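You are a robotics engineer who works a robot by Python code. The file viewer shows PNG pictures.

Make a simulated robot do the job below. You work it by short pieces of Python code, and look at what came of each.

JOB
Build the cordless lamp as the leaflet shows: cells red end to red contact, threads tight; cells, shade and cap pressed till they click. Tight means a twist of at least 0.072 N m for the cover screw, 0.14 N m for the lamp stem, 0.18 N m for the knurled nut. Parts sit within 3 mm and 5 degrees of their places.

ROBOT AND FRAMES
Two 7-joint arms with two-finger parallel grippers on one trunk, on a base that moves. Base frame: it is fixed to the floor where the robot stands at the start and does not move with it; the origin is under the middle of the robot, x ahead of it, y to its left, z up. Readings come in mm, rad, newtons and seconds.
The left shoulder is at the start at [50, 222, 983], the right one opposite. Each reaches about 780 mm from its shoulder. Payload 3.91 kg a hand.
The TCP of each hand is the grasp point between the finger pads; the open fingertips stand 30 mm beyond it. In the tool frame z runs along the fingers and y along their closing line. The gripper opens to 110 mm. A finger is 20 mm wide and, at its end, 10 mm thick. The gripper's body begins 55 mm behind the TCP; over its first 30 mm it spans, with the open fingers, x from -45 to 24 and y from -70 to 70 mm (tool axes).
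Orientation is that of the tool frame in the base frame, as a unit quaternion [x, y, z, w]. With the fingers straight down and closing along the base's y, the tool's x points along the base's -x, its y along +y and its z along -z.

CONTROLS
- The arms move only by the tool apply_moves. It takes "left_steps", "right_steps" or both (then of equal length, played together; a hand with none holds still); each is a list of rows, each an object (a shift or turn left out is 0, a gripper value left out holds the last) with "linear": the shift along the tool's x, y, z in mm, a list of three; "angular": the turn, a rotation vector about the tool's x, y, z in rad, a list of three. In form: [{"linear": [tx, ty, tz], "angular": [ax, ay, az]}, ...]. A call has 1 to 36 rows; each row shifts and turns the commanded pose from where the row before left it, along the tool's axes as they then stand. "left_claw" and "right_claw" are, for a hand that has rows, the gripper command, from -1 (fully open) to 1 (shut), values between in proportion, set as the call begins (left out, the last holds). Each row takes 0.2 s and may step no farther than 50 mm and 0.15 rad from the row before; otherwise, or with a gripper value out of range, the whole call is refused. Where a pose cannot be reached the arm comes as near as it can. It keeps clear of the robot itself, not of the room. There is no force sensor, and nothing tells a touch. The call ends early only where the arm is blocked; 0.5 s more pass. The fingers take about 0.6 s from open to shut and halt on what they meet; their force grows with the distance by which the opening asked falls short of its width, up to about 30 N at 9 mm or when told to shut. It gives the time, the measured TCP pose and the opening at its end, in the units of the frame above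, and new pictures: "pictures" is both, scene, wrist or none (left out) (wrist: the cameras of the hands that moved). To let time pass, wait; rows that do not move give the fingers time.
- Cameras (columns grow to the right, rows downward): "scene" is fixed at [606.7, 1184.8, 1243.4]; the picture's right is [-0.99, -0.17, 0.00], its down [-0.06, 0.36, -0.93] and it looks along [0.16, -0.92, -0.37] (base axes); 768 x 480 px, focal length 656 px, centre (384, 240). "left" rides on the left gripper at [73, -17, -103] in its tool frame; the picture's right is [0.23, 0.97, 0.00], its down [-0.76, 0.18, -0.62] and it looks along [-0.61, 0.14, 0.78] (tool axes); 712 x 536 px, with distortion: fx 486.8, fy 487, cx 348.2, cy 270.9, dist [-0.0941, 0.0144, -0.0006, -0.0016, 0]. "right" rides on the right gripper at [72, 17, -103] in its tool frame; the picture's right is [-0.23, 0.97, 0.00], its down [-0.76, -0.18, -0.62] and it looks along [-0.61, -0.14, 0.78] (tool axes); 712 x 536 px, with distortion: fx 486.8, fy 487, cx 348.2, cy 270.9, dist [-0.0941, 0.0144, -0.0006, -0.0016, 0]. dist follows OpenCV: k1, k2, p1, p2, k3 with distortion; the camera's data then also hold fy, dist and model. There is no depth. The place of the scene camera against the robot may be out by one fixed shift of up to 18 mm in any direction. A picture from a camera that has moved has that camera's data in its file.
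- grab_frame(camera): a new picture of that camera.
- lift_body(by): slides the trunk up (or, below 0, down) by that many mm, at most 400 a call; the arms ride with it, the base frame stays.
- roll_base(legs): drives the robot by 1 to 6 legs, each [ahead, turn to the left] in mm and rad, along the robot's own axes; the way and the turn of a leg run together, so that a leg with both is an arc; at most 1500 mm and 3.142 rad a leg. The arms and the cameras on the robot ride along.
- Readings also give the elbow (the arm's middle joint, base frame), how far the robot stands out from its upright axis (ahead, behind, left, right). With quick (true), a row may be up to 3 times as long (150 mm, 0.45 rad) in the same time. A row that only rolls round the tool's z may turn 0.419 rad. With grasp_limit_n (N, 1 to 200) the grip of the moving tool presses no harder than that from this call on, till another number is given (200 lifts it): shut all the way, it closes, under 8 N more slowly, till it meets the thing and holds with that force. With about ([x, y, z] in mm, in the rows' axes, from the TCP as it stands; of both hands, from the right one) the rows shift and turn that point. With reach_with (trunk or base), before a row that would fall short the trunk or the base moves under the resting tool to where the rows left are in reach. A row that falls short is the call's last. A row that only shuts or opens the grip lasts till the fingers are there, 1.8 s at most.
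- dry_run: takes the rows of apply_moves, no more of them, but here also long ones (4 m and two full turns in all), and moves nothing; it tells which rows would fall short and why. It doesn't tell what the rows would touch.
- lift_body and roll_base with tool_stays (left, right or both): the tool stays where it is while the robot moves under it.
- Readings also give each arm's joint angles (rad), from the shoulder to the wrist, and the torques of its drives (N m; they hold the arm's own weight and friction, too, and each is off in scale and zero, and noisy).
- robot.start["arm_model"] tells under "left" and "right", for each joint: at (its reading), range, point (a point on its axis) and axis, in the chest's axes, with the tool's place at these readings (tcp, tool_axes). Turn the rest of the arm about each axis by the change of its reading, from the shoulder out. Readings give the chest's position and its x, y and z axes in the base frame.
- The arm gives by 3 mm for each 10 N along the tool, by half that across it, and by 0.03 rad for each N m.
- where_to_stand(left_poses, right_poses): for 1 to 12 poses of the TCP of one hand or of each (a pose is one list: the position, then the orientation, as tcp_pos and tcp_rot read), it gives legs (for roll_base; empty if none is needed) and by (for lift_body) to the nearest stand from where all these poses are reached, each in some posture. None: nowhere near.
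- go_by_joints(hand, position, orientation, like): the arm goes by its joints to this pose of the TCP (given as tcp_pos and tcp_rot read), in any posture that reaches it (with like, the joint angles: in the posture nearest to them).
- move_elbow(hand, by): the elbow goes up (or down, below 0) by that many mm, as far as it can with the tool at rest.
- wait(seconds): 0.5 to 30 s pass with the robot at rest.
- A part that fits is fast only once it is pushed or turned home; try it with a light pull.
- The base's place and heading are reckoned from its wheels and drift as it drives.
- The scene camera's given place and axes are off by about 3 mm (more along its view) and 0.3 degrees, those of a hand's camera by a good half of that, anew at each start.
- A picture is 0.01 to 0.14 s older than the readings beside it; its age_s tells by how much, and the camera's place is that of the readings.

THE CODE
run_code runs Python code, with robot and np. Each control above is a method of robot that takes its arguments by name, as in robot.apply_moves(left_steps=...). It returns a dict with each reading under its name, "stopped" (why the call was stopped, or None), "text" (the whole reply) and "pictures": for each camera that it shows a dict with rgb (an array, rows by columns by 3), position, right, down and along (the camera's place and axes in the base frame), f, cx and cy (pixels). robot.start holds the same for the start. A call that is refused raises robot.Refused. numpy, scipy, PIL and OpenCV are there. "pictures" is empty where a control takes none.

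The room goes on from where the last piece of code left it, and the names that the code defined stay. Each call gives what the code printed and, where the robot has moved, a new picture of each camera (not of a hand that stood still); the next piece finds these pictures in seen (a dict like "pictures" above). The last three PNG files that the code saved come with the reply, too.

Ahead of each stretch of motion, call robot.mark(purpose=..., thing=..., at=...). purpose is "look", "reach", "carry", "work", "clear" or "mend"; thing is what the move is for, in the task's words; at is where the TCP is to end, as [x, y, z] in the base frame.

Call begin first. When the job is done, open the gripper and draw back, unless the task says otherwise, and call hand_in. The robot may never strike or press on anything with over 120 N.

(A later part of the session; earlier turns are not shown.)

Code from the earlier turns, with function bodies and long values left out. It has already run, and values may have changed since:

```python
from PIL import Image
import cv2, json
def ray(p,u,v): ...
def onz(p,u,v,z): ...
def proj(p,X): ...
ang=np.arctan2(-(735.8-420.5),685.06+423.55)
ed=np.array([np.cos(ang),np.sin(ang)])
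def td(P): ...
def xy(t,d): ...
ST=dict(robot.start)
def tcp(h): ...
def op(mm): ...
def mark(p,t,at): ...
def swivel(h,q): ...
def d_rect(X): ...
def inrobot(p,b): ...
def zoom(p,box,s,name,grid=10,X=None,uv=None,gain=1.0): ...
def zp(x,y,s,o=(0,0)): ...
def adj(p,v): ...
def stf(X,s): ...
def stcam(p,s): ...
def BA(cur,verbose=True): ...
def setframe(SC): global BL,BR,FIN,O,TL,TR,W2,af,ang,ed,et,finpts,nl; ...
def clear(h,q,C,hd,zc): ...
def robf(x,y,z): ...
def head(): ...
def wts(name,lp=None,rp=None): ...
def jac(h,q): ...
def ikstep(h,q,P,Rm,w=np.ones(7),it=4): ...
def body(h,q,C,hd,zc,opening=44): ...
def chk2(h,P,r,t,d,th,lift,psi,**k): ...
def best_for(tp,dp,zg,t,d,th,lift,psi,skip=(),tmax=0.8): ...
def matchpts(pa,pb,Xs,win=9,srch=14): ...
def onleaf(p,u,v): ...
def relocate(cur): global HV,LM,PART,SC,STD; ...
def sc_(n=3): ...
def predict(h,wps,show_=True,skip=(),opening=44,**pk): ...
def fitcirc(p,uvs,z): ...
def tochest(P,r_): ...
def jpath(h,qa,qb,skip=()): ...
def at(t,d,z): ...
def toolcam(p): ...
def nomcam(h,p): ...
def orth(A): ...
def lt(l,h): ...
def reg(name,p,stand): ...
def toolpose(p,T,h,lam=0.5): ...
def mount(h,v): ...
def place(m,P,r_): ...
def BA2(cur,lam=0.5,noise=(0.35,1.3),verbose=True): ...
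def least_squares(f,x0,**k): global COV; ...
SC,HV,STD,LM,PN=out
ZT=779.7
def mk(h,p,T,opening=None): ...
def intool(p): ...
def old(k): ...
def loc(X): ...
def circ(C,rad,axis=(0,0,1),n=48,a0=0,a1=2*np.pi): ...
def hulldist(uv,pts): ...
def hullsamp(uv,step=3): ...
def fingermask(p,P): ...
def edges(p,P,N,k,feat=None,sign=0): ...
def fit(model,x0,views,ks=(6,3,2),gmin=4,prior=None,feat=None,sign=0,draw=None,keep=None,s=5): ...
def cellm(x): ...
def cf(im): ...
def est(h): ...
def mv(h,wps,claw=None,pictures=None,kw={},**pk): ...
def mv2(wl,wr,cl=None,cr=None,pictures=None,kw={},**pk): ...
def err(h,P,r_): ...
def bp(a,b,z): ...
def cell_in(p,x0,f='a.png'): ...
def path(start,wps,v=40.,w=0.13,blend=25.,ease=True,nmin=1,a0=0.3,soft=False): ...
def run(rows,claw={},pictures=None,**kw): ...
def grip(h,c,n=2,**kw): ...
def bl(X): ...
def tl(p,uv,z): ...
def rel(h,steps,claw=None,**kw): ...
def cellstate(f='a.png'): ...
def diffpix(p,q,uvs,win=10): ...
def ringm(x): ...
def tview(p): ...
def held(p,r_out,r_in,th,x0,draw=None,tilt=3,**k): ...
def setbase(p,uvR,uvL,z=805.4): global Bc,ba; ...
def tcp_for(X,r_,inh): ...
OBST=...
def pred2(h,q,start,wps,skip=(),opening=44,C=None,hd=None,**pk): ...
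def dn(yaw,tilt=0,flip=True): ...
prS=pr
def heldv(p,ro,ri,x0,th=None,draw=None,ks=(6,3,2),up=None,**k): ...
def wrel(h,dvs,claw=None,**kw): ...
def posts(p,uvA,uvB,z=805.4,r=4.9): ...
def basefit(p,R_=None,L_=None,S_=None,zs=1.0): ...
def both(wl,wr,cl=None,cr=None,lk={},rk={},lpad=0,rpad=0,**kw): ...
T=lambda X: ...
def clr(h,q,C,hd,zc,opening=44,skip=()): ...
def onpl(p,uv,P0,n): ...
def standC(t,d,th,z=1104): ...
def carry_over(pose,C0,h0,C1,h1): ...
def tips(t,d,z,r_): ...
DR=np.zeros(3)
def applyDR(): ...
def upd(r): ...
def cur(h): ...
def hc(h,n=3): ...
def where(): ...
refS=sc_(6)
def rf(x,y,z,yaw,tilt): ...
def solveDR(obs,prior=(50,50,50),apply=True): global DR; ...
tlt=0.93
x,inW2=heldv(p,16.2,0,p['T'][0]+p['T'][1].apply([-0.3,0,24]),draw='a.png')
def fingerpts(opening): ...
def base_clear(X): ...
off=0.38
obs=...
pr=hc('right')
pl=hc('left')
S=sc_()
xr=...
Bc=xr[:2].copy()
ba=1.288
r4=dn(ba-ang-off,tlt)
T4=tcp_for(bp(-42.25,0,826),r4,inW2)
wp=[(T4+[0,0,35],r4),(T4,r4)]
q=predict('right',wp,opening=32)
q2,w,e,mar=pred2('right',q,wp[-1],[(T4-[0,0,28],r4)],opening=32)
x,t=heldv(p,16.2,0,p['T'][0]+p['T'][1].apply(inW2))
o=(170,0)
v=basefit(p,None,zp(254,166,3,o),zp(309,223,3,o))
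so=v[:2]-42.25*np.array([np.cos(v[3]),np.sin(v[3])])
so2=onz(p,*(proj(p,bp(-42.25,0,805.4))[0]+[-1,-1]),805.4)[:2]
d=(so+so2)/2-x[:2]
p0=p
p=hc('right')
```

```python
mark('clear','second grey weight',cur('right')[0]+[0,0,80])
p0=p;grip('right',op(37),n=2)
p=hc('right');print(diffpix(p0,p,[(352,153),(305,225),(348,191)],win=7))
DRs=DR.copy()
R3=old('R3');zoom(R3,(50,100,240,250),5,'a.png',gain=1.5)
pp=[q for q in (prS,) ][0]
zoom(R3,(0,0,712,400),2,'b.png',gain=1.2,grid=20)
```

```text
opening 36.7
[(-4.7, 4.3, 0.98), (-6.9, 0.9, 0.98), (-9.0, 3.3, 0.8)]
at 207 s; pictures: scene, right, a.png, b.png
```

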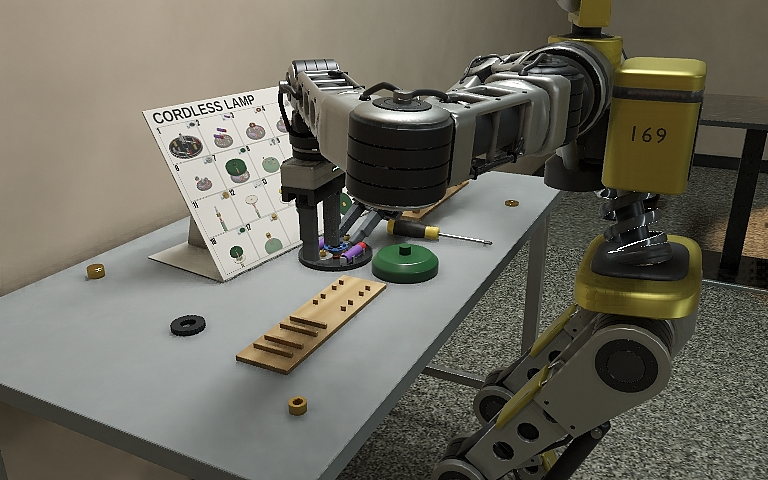

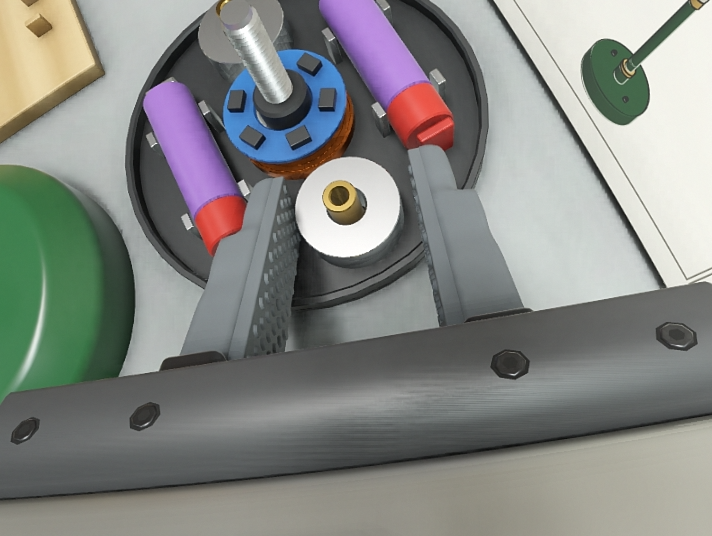

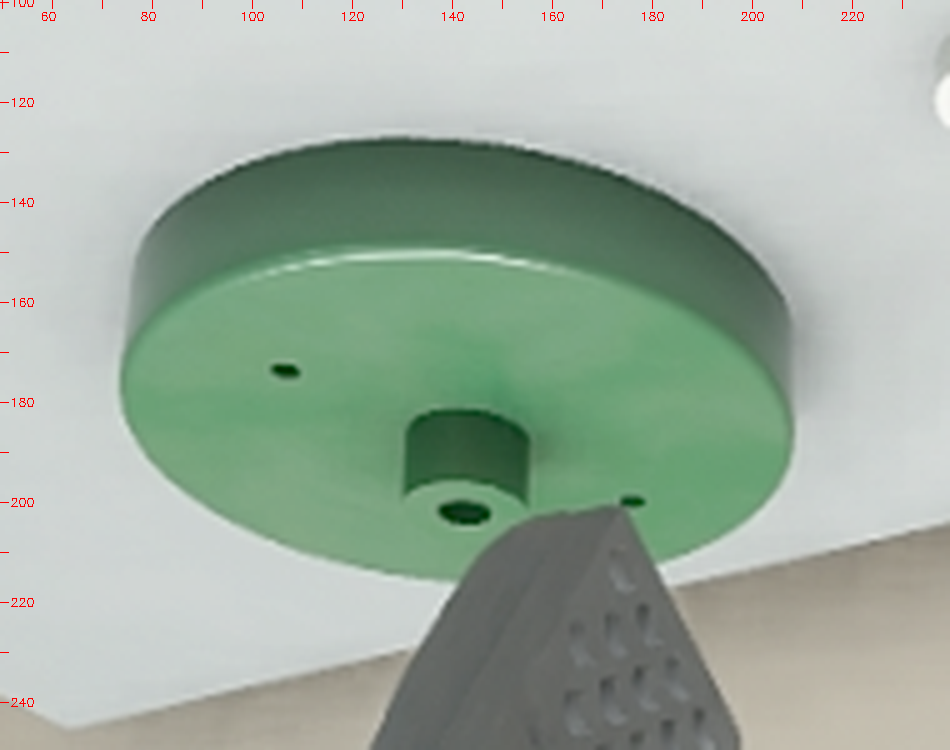

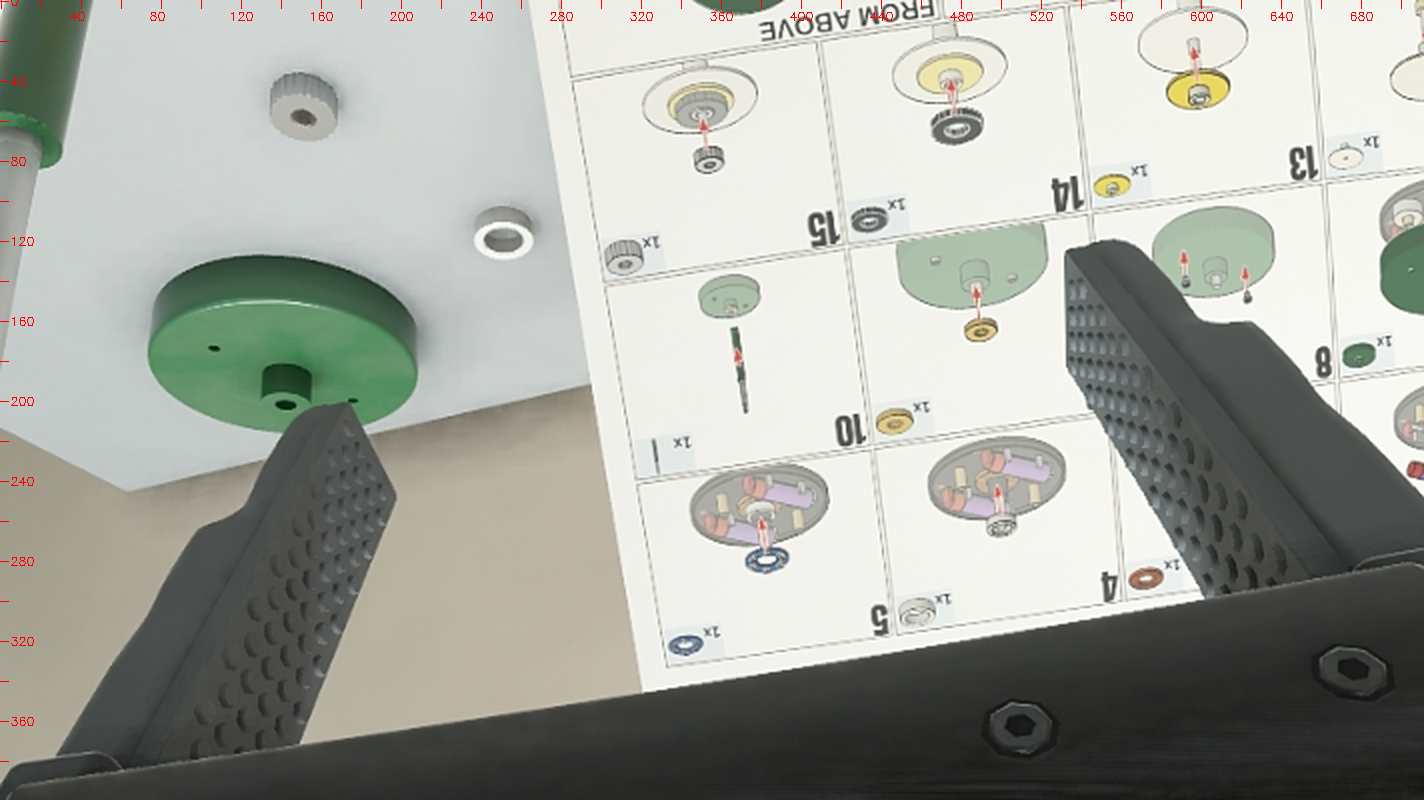

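```python
best=None
for z in(803,806,809,812):
    A=onz(R3,106.6,173.6,z);B=onz(R3,176,199.7,z);print(z,T((A+B)/2),np.linalg.norm(A-B).round(1),np.arctan2(*(B-A)[1::-1])-ang)
cm=lambda v:[np.vstack([circ([v[0],v[1],v[3]],v[2]),circ([v[0],v[1],ZT],v[2])]),np.vstack([circ([v[0],v[1],v[5]],v[4]),circ([v[0],v[1],v[3]+1],v[4])])]
xc=fit(cm,[*xy(216,529),66,807,12,829],[R3],ks=(6,3,2),prior=[8,8,2,4,2,4],keep=lambda p,j,E:~((E[:,0]>140)&(E[:,1]>200)),draw='a.png');print(td(xc))
```

```text
803 [210.1, 540.0, 803.0] 85.1 0.42294368372557223
806 [213.1, 535.9, 806.0] 84.2 0.4229436837255719
809 [216.0, 531.8, 809.0] 83.3 0.42294368372557156
812 [218.9, 527.6, 812.0] 82.5 0.4229436837255719
fit [ 999.06 -378.9    69.09  805.98   12.73  829.  ] n 185 median 0.11
[213.97 534.62]
at 207 s; pictures: a.png
```

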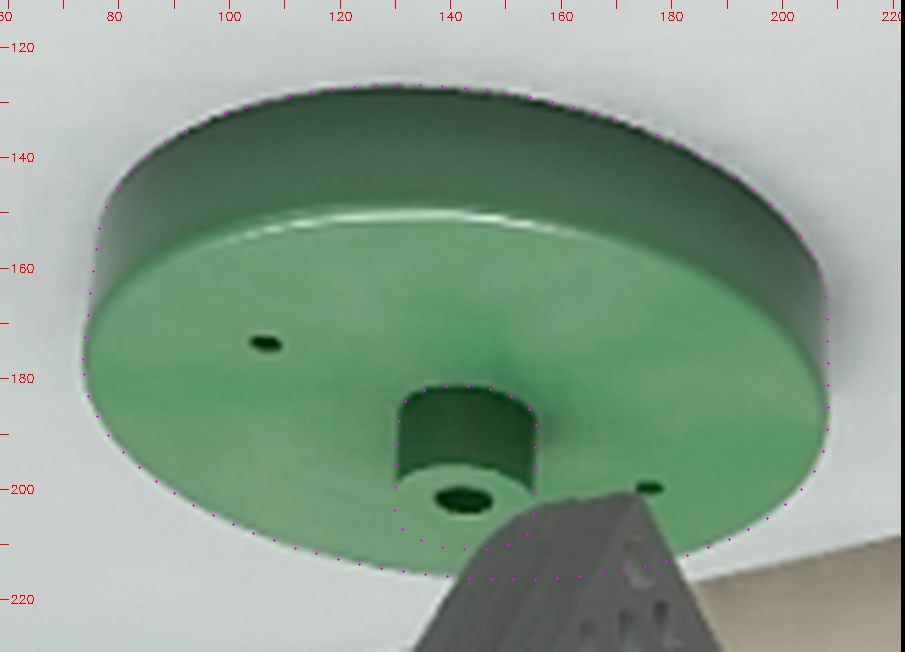

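```python
OBST['cover']=(214,534.6,70,808);cv=np.r_[xc[:2],807.0];s0=tcp('right');q0=ST['right_joint angles'];bk=-np.array([np.cos(ba-off),np.sin(ba-off),0])
def cover_clear(Cs):
    """Cs: centres of the cover's underside"""
    out={}
    X=np.vstack([circ(c+[0,0,z],69,n=24) for c in Cs for z in(0,27)]);out['leaf']=d_rect(X).min().round()
    dd=np.array([td(c) for c in Cs])-OBST['stem'][:2];out['stem']=np.hypot(np.maximum(np.linalg.norm(dd,axis=1)-77,0),np.maximum(np.array(Cs)[:,2]-1016,0)).min().round();return out
for psi in(-0.4,-0.2,0,0.2):
  for tc in(0.45,):
    rC=dn(psi,tc);GC=cv+[0,0,6]-rC.apply([0,0,30]);HC=GC+[0,0,55]
    wp=[(s0[0]+bk*12+[0,0,45],r4),(np.r_[xy(580,235),960],dn(1.1,0.7)),(np.r_[xy(450,270),1100],dn(0.7,0.5)),(np.r_[xy(270,400),1100],dn(psi,tc)),(HC+[0,0,60],rC),(HC,rC),(GC,rC)]
    q,w,e,mar=pred2('right',q0,s0,wp,opening=40,skip=('cover','base'));print(psi,round(e),q,round(swivel('right',q),2),mar.min().round(2),mar.argmin()+1,{k:v for k,v in w.items() if v<70})
    rP=dn(psi+1.172,tc);GP=np.r_[Bc,808.5+6]-rP.apply([0,0,30])
    wp=[(GC+[0,0,100],rC),(np.r_[xy(230,450),1110],rC),(np.r_[xy(400,310),1130],dn(psi+0.5,tc)),(np.r_[xy(580,265),1080],dn(psi+1.0,tc)),(GP+[0,0,130],rP),(GP,rP)]
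    q,w,e,mar=pred2('right',q,(GC,rC),wp,opening=25,skip=('cover','base'));print('    ',round(e),q,round(swivel('right',q),2),mar.min().round(2),mar.argmin()+1,{k:v for k,v in w.items() if v<70},cover_clear([P+r_.apply([0,0,30])-[0,0,33] for P,r_ in path((GC,rC),wp,v=15,ease=False)]))
```

```text
-0.4 0 [ 1.6   0.55 -2.13  0.72 -1.42  0.87  0.67] 1.05 0.28 4 {'leaf': 52, 'stem': 28, 'shade': 50, 'handle': 24}
     0 [ 1.85  0.11 -2.15  1.83 -1.91  0.74  1.18] 1.0 0.42 3 {'leaf': 67, 'stem': 66, 'shade': 46} {'leaf': np.float64(14.0), 'stem': np.float64(53.0)}
-0.2 0 [ 1.59  0.6  -2.08  0.74 -1.35  0.83  0.4 ] 1.09 0.28 4 {'leaf': 52, 'stem': 28, 'shade': 50, 'handle': 24}
     0 [ 1.82  0.16 -2.13  1.81 -1.82  0.67  0.86] 1.04 0.43 3 {'leaf': 66, 'shade': 46} {'leaf': np.float64(14.0), 'stem': np.float64(54.0)}
0 0 [ 1.56  0.62 -2.02  0.7  -1.25  0.83  0.08] 1.14 0.28 4 {'leaf': 52, 'stem': 28, 'shade': 50, 'handle': 24}
     0 [ 1.79  0.21 -2.11  1.77 -1.67  0.64  0.49] 1.08 0.46 3 {'leaf': 66, 'shade': 48} {'leaf': np.float64(14.0), 'stem': np.float64(54.0)}
0.2 0 [ 1.52  0.62 -1.95  0.6  -1.13  0.87 -0.27] 1.19 0.28 4 {'leaf': 52, 'stem': 28, 'shade': 50, 'handle': 24}
     0 [ 1.75  0.24 -2.07  1.71 -1.49  0.65  0.09] 1.13 0.5 3 {'leaf': 64, 'stem': 68, 'shade': 51} {'leaf': np.float64(14.0), 'stem': np.float64(54.0)}
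at 207 s; pictures: none, as the robot has not moved
```

```python
s0=cur('right');side=s0[1].apply([0,1,0])
U=(np.r_[xy(625,262),905],dn(1.2,0.7))
mark('clear','second grey weight',U[0])
mv('right',[(s0[0]+bk*5+side*0.5+[0,0,14],r4),(s0[0]+bk*8+[0,0,45],r4),U],soft=True,blend=10)
pI=hc('right');zoom(pI,(200,40,520,340),3.5,'a.png',X=[bp(0,0,841.2),bp(42.25,0,805.4),bp(-42.25,0,805.4)],gain=1.2)
```

```text
at 209 s; pictures: scene, right, a.png
```

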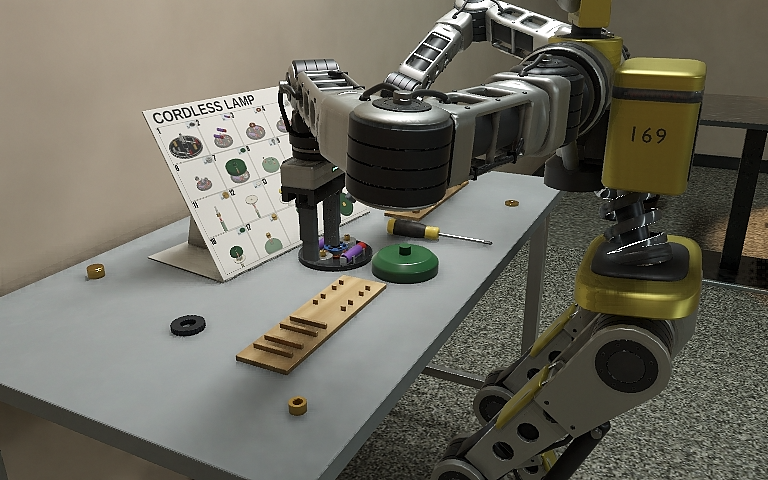

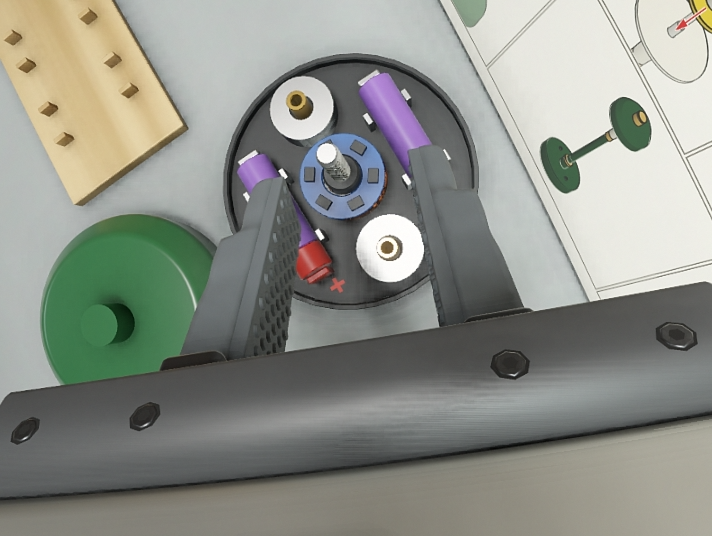

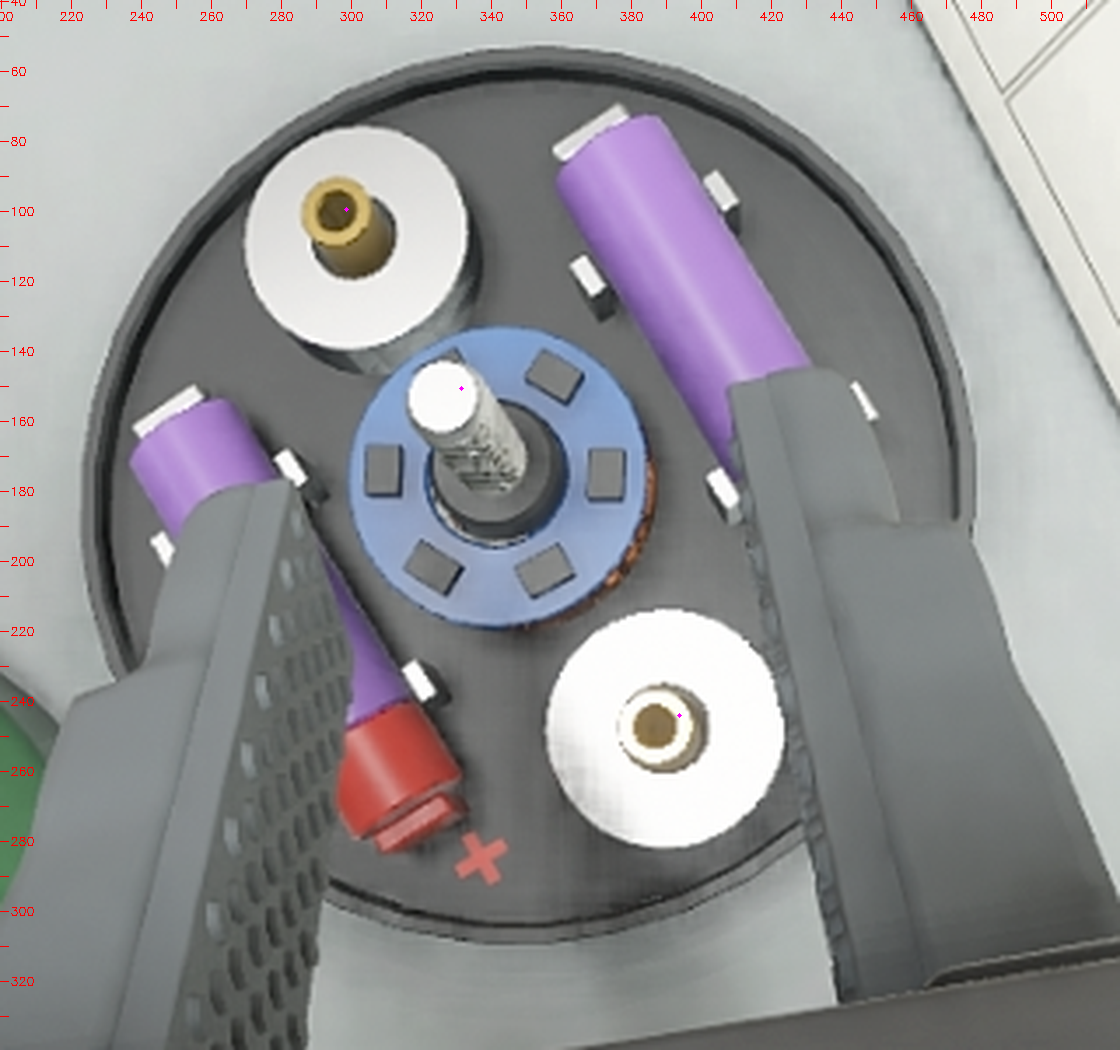

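```python
o=(200,40);v=basefit(pI,zp(656,726,3.5,o),zp(336,211,3.5,o),zp(442,396,3.5,o));Bc=v[:2].copy();ba=v[3];print(td(Bc),ba-ang)
S=sc_(6);Image.fromarray(np.hstack([zoom(q,(320,225,380,275),12,None,gain=1.3) for q in(refS,S)])).save('b.png')
psi=0;tc=0.45;rC=dn(psi,tc);GC=cv+[0,0,6]-rC.apply([0,0,30]);HC=GC+[0,0,55]
wp=[(np.r_[xy(560,250),1000],dn(1.0,0.6)),(np.r_[xy(440,280),1100],dn(0.7,0.5)),(np.r_[xy(270,400),1100],dn(psi,tc)),(HC+[0,0,60],rC),(HC,rC)]
predict('right',wp,skip=('cover','base'),opening=40)
mark('reach','green cover',HC)
mv('right',wp,claw=op(42),blend=35);err('right',HC,rC)
pC=hc('right')
xc=fit(lambda v:[circ(v[:3],v[3])],[*onz(pC,*proj(pC,np.r_[xc[:2],824])[0],824),12.7],[pC],ks=(10,5,2),prior=[8,8,0.1,1],draw='a.png')
```

```text
base [882.3  136.79   0.2    1.26] res [-0.1  0.  -0.1  0.4  0.1 -0.3  0.2 -0.8]
[670.29 267.51] 1.5706071203055405
q end [ 1.71  0.64 -2.11  0.77 -1.2   0.9   0.1 ] min [ 1.71  0.51 -2.17  0.77 -1.81  0.51  0.1 ] max [ 2.42  0.96 -1.98  2.16 -1.2   1.28  0.55] err 0.0 swivel 1.11 {'leaf': 96, 'wall': 101, 'stem': 85, 'white': 185, 'shade': 77, 'nut': 152, 'cap': 406, 'ring': 339, 'sleeve': 458, 'handle': 122, 'fin': 235}
right at [ 988.34 -375.21  890.69] off [ 1.71 -0.25 -4.32] rot off mrad [ 4.98  2.1  -0.94] open 41.9 q7 0.101
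fit [1000.97 -379.04  824.     13.08] n 107 median 0.09
at 214 s; pictures: scene, right, b.png, a.png
```

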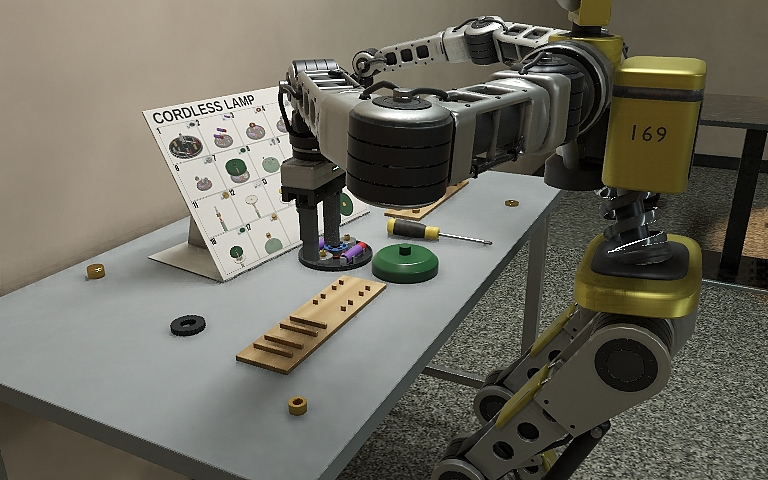

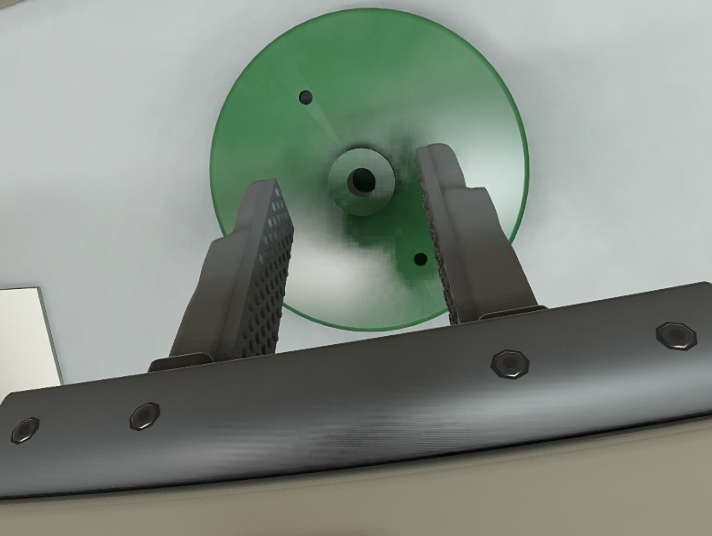

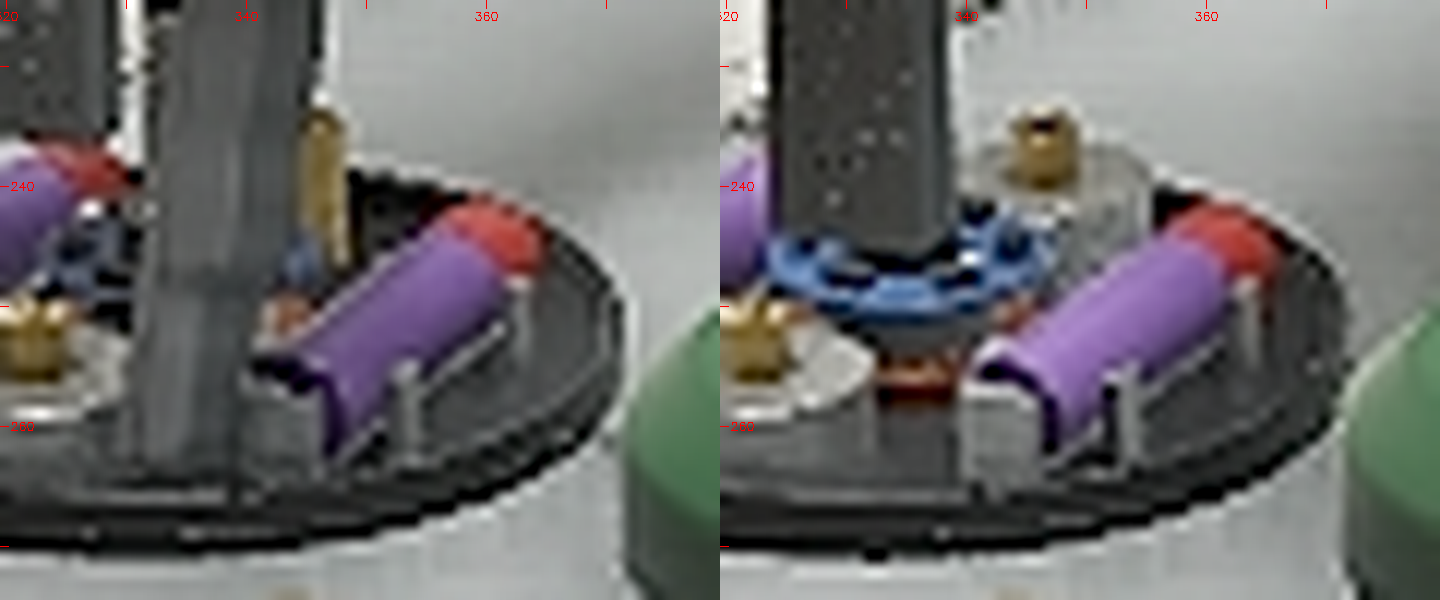

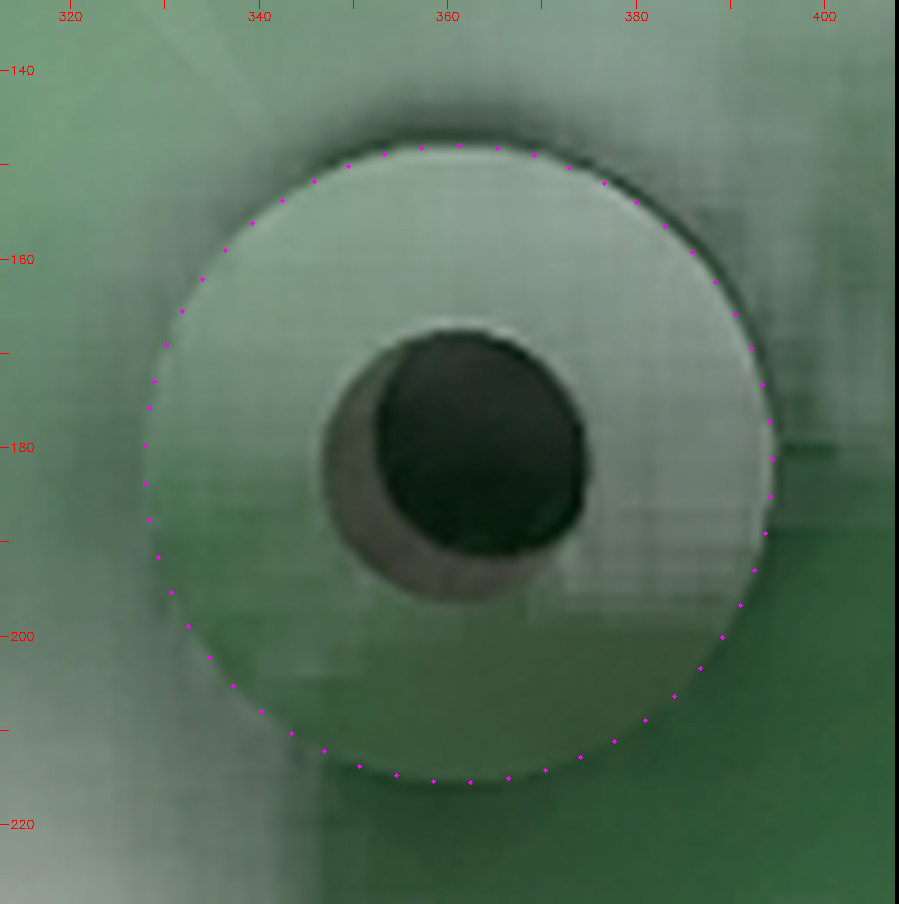

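```python
def blob(p,uv,r=9,dark=True):
    g=cv2.cvtColor(p['rgb'],cv2.COLOR_RGB2GRAY).astype(float);u,v=int(round(uv[0])),int(round(uv[1]));w=g[v-r:v+r+1,u-r:u+r+1]
    rim=np.median(np.r_[w[0],w[-1],w[:,0],w[:,-1]]);c=w.min() if dark else w.max();m=np.clip((w-rim)/(c-rim)*3-0.8,0,1)
    yy,xx=np.mgrid[-r:r+1,-r:r+1];return np.array([u+(m*xx).sum()/m.sum(),v+(m*yy).sum()/m.sum()]),np.sqrt(m.sum()/np.pi)
hm=lambda v:[circ([v[0]+s*42.25*np.cos(v[3]),v[1]+s*42.25*np.sin(v[3]),v[2]],v[4]) for s in(1,-1)]
A=onz(pC,305.5,97.5,807);B=onz(pC,420.5,259.5,807);print(np.linalg.norm(A-B))
xh=fit(hm,[*((A+B)/2),np.arctan2(*(A-B)[1::-1]),2.9],[pC],ks=(3,2),gmin=2);print(xh[3]-ang)
xo=fit(lambda v:[circ(v[:3],v[3])],[*xh[:2],xh[2]-2,69],[pC],ks=(5,3,2),prior=[3,3,0.1,3])
for z in (820,822,824,826):print(z,onz(pC,361.2,181.8,z)[:2]-xh[:2])
```

```text
84.06798769085972
fit [1001.02 -379.05  805.73    0.11    2.95] n 44 median 0.06
0.42179847234284173
fit [1001.01 -379.09  803.73   69.68] n 350 median 0.1
820 [-0.04  0.21]
822 [-0.02  0.02]
824 [ 0.01 -0.17]
826 [ 0.04 -0.36]
at 214 s; pictures: none, as the robot has not moved
```

```python
fw=np.r_[ed,0];GC=np.r_[xh[:2],805.7+1.8+10*np.sin(tc)]+fw*3-rC.apply([0,0,30])
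mark('reach','green cover',GC)
mv('right',[(GC+[0,0,22],rC),(GC,rC)],v=22,blend=5);err('right',GC,rC)
p=hc('right');x,t=heldv(p,13.15,0,[*xh[:2],822.5]);print('lowest corner',p['T'][0]+p['T'][1].apply([-10,0,30]))
```

```text
right at [ 990.03 -375.53  840.69] off [-1.42  0.48  1.83] rot off mrad [-1.73  0.11 -0.41] open 41.9 q7 0.066
fit [1000.38 -378.53  824.06] n 143 median 0.11
in tool [ 2.46 -0.31 19.67]
lowest corner [ 993.88 -376.81  809.33]
at 215 s; pictures: scene, right
```

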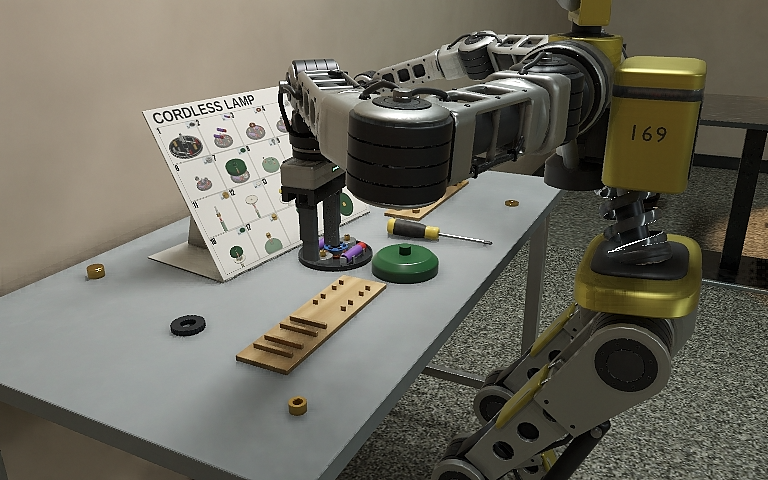

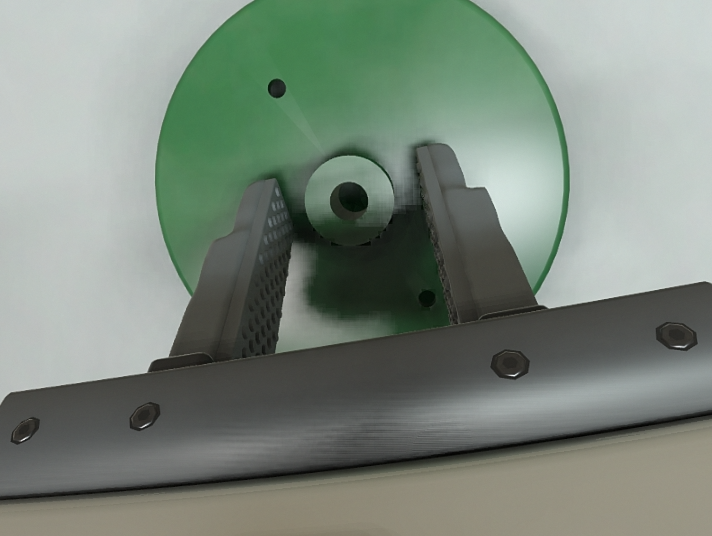

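```python
pg=p
xh2=fit(hm,[*xh[:2],807,xh[3],2.95],[pg],ks=(4,2),gmin=2)
Pg,rg=pg['T'];inC=rg.inv().apply(xh2[:3]-Pg);dirC=rg.inv().apply([np.cos(xh2[3]),np.sin(xh2[3]),0]);upC=rg.inv().apply([0,0,1]);print(inC,dirC,'boss above top',x[2]-xh2[2])
grip('right',1,n=3)
p0=hc('right');P=cur('right')[0]
mark('carry','green cover',np.r_[Bc,840])
mv('right',[(P+[0,0,70],rC)],soft=True)
p1=hc('right');print(ST['right_opening'],diffpix(pg,p0,[(277,88),(349,200)],win=22),diffpix(p0,p1,[(277,88),(349,200)],win=22))
dyaw=ba-xh2[3];rP=dn(psi+dyaw,tc);TP=tcp_for(np.r_[Bc,841.2+26+8],rP,inC);print(dyaw)
wp=[(np.r_[xy(215,490),1020],rC),(np.r_[xy(235,390),1125],rC),(np.r_[xy(370,280),1135],dn(0.5,tc)),(np.r_[xy(560,245),1080],dn(1.0,tc)),(TP+[0,0,60],rP),(TP,rP)]
predict('right',wp,opening=25,skip=('cover','base'));print(cover_clear([P+r_.apply(inC)-[0,0,26] for P,r_ in path(tcp('right'),wp,v=15,ease=False,blend=35)]))
```

```text
fit [1000.44 -378.61  806.5     0.12    2.96] n 57 median 0.09
[-5.12 -0.28 35.5 ] [ 0.82 -0.41  0.4 ] boss above top 17.557398452147254
opening 23.9
23.9 [(1.0, 1.3, 0.99), (0.9, 1.3, 0.99)] [(-0.4, -0.3, 0.58), (-0.0, -0.0, 0.96)]
1.1475654073791874
q end [ 1.95  0.22 -2.05  1.81 -1.49  0.7   0.45] min [ 1.76  0.22 -2.11  0.82 -1.49  0.7   0.13] max [ 2.48  1.04 -1.86  2.01 -1.14  1.4   0.45] err 0.0 swivel 1.04 {'leaf': 101, 'wall': 103, 'stem': 90, 'white': 199, 'shade': 72, 'nut': 169, 'cap': 378, 'ring': 299, 'sleeve': 425, 'handle': 143, 'fin': 208}
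{'leaf': np.float64(48.0), 'stem': np.float64(47.0)}
at 218 s; pictures: scene, right
```

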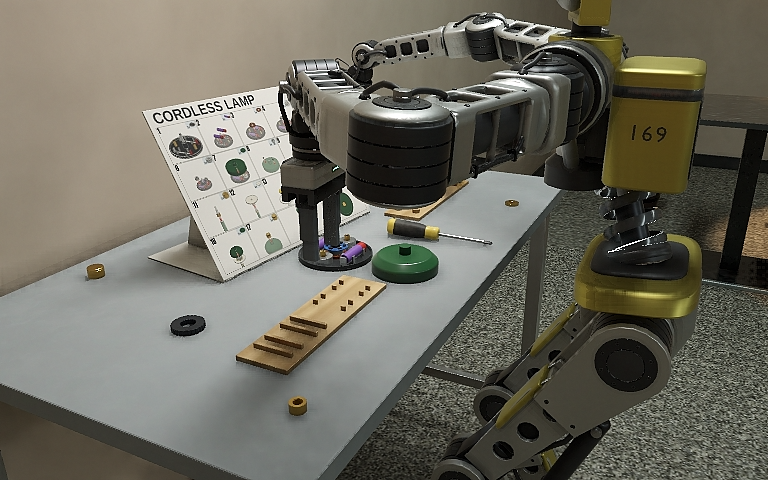

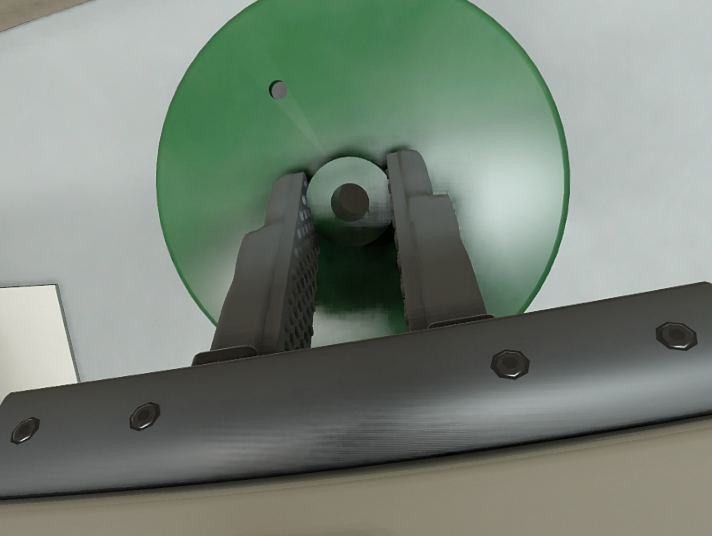

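```python
def onplane_tool(p,uv,X0,n):
    m=intool(p);o_,d_=ray(m,*uv);return o_+d_*((X0-o_)@n)/(d_@n)
m=intool(p1);inC=onplane_tool(p1,proj(m,inC)[0]+[0.9,1.3],inC,upC);print(inC)
TP=tcp_for(np.r_[Bc,852],rP,inC)
wp=wp[:4]+[(TP+[0,0,85],rP),(TP,rP)]
mv('right',wp,blend=35);err('right',TP,rP)
p=hc('right');P,r_=p['T'];print('cover top',P+r_.apply(inC),diffpix(p1,p,[(349,200)],win=35))
zoom(p,(240,60,420,260),5,'a.png',X=np.vstack([circ(bp(0,0,841.2),4.1,n=16),circ(bp(42.25,0,805.4),3,n=12)]),gain=1.5)
```

```text
[-5.54 -0.08 35.3 ]
right at [875.51 131.93 888.49] off [0.07 2.91 2.29] rot off mrad [ 2.71 -0.62 -1.86] open 23.9 q7 0.494
cover top [882.4  139.79 854.32] [(-0.5, 0.2, 0.69)]
at 223 s; pictures: scene, right, a.png
```

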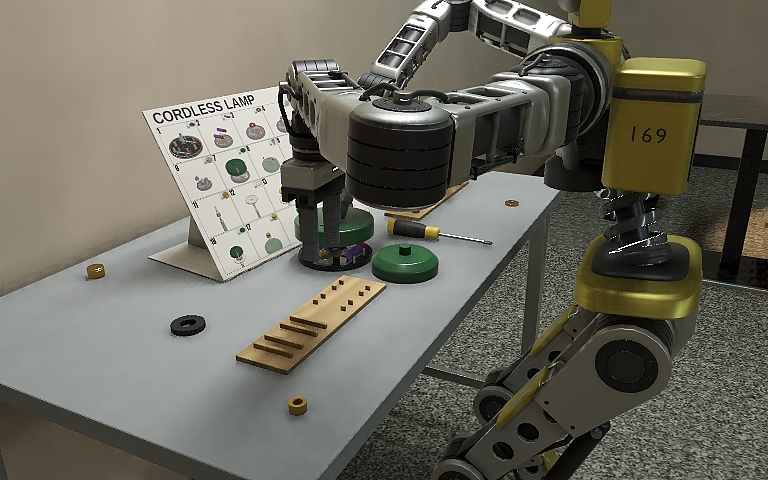

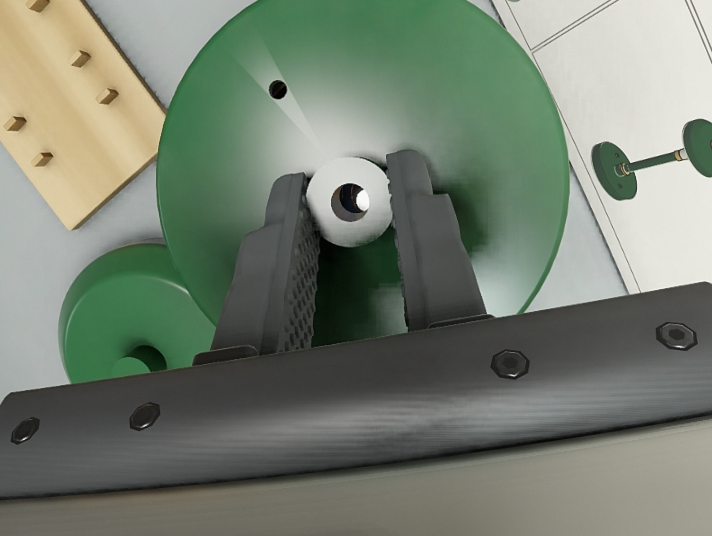

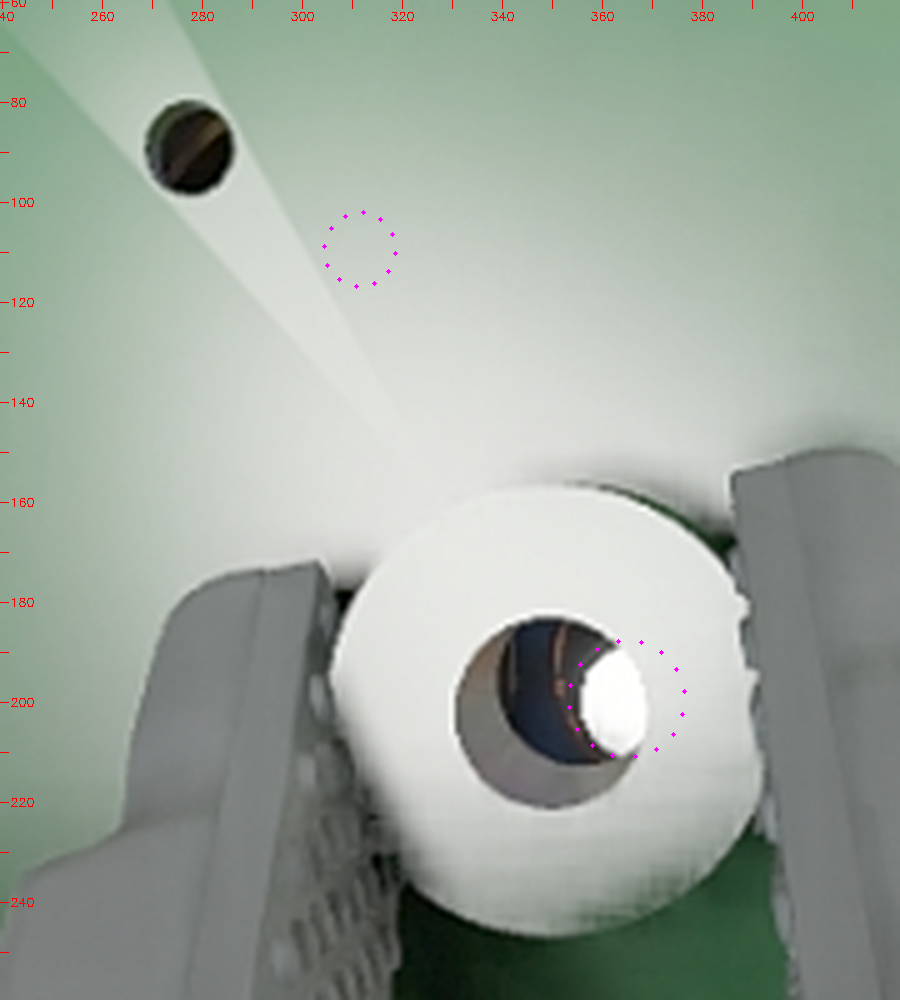

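```python
so=onz(p,367.1,199.7,841.2);c=P+r_.apply(inC);d=so-c;print(so,d)
dz=811.0-c[2];p0=p
wrel('right',[[d[0]*0.7,d[1]*0.7,-2],[d[0]*0.3,d[1]*0.3,-3.5],[0,0,-3],[0,0,-3],[0,0,-4],[0,0,-7],[0,0,-7],[0,0,-6],[0,0,dz+35.5+3],[0,0,-3]])
p=hc('right');P,r_=p['T'];print('cover top',P+r_.apply(inC),diffpix(p0,p,[(349,157),(157,180),(569,180)],win=12))
zoom(p,(240,60,420,260),5,'a.png',gain=1.5)
zoom(p,(257,70,297,110),20,'b.png',gain=2)
```

```text
[882.68 136.05 841.2 ] [  0.28  -3.74 -13.12]
cover top [882.51 135.93 810.73] [(-0.0, 0.0, 1.0), (-0.0, 1.2, 0.98), (0.1, 5.4, 0.72)]
at 225 s; pictures: scene, right, a.png, b.png
```

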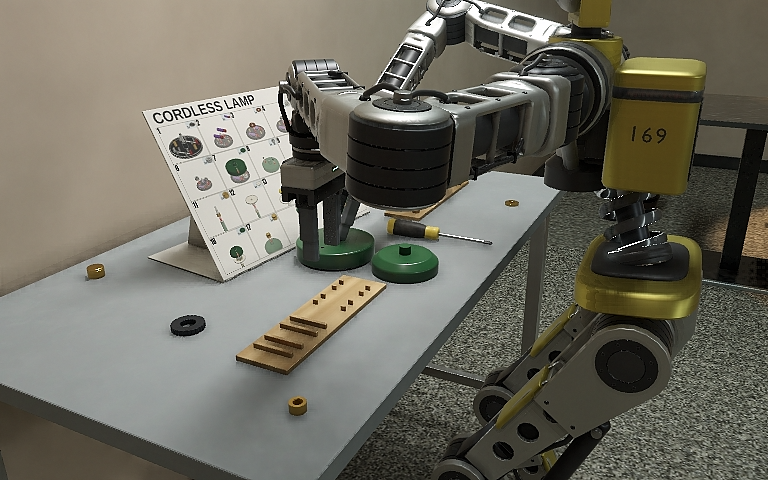

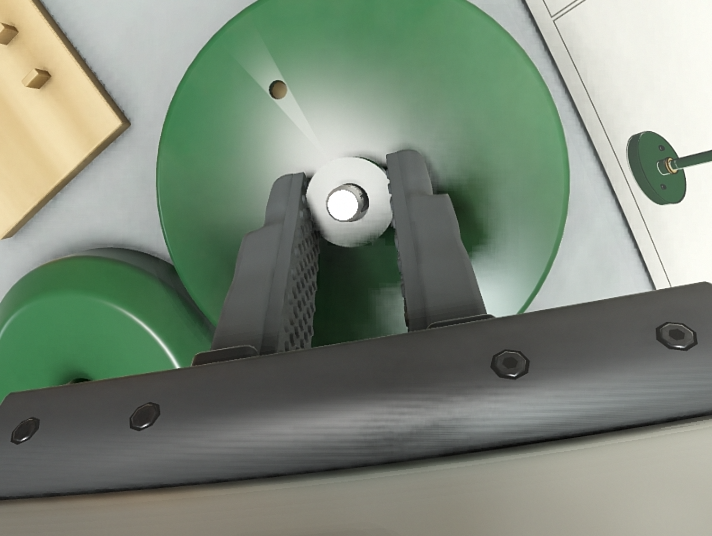

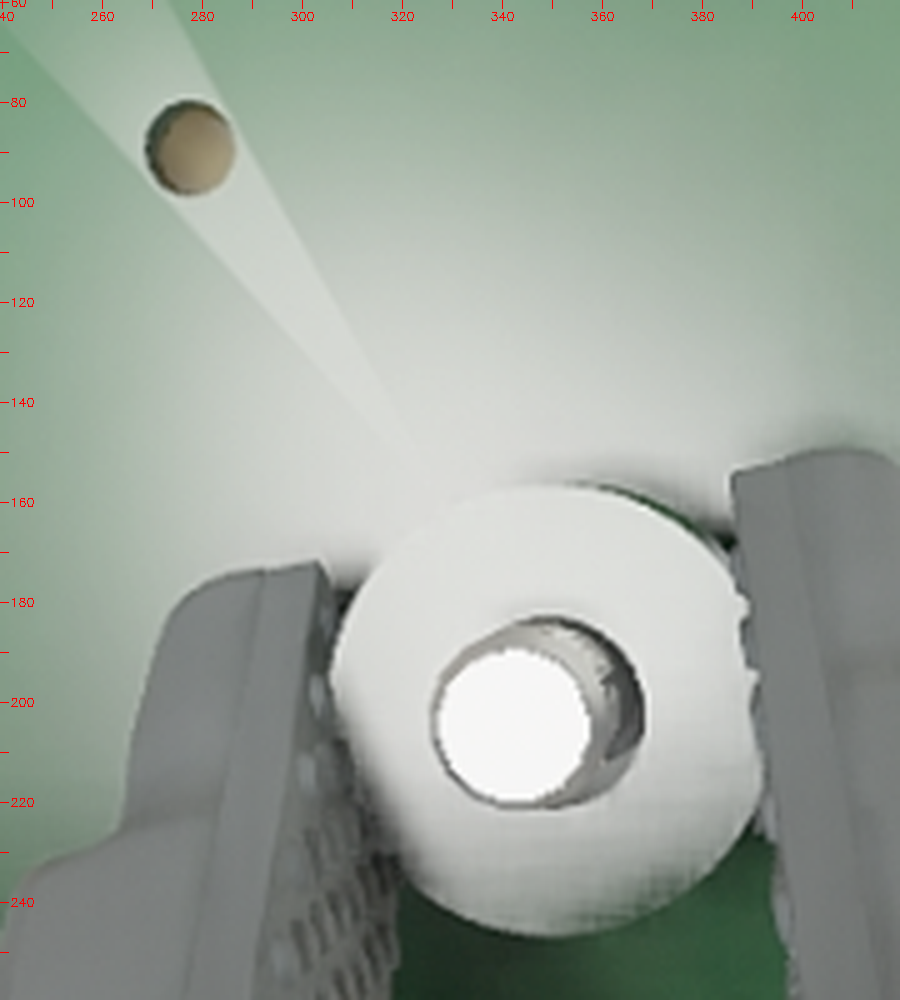

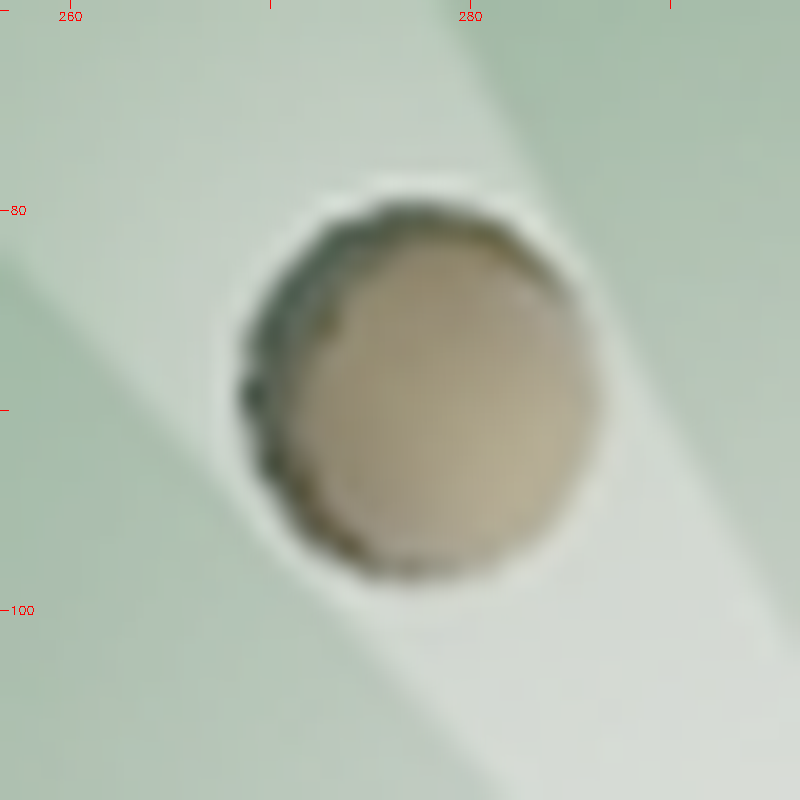

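```python
p0=p
wrel('right',[[0,0,-1.5],[0,0,-1.2],[0,0,-0.8]])
p=hc('right');P,r_=p['T'];print('cover top',P+r_.apply(inC),diffpix(p0,p,[(349,157),(278,89),(129,124),(342,204)],win=14))
for q in(p0,p):print(fit(lambda v:[circ(v[:3],4.07)],onz(q,342,204.5,841.2),[q],ks=(3,2))-q['T'][0])
Image.fromarray(np.hstack([zoom(q,(257,70,297,110),15,None,gain=1.0) for q in(p0,p)])).save('b.png')
S=sc_(6);zoom(S,(285,200,385,285),10,'a.png',gain=1.3)
```

```text
cover top [882.94 135.09 810.01] [(0.1, -0.0, 0.99), (0.0, -0.0, 0.99), (-2.9, -0.1, 0.99), (-0.7, 0.9, 0.95)]
fit [882.16 136.77 838.94] n 48 median 0.1
[ 6.52  8.77 -5.95]
fit [882.51 135.98 839.63] n 48 median 0.13
[ 6.47  8.69 -4.57]
at 226 s; pictures: scene, b.png, a.png
```

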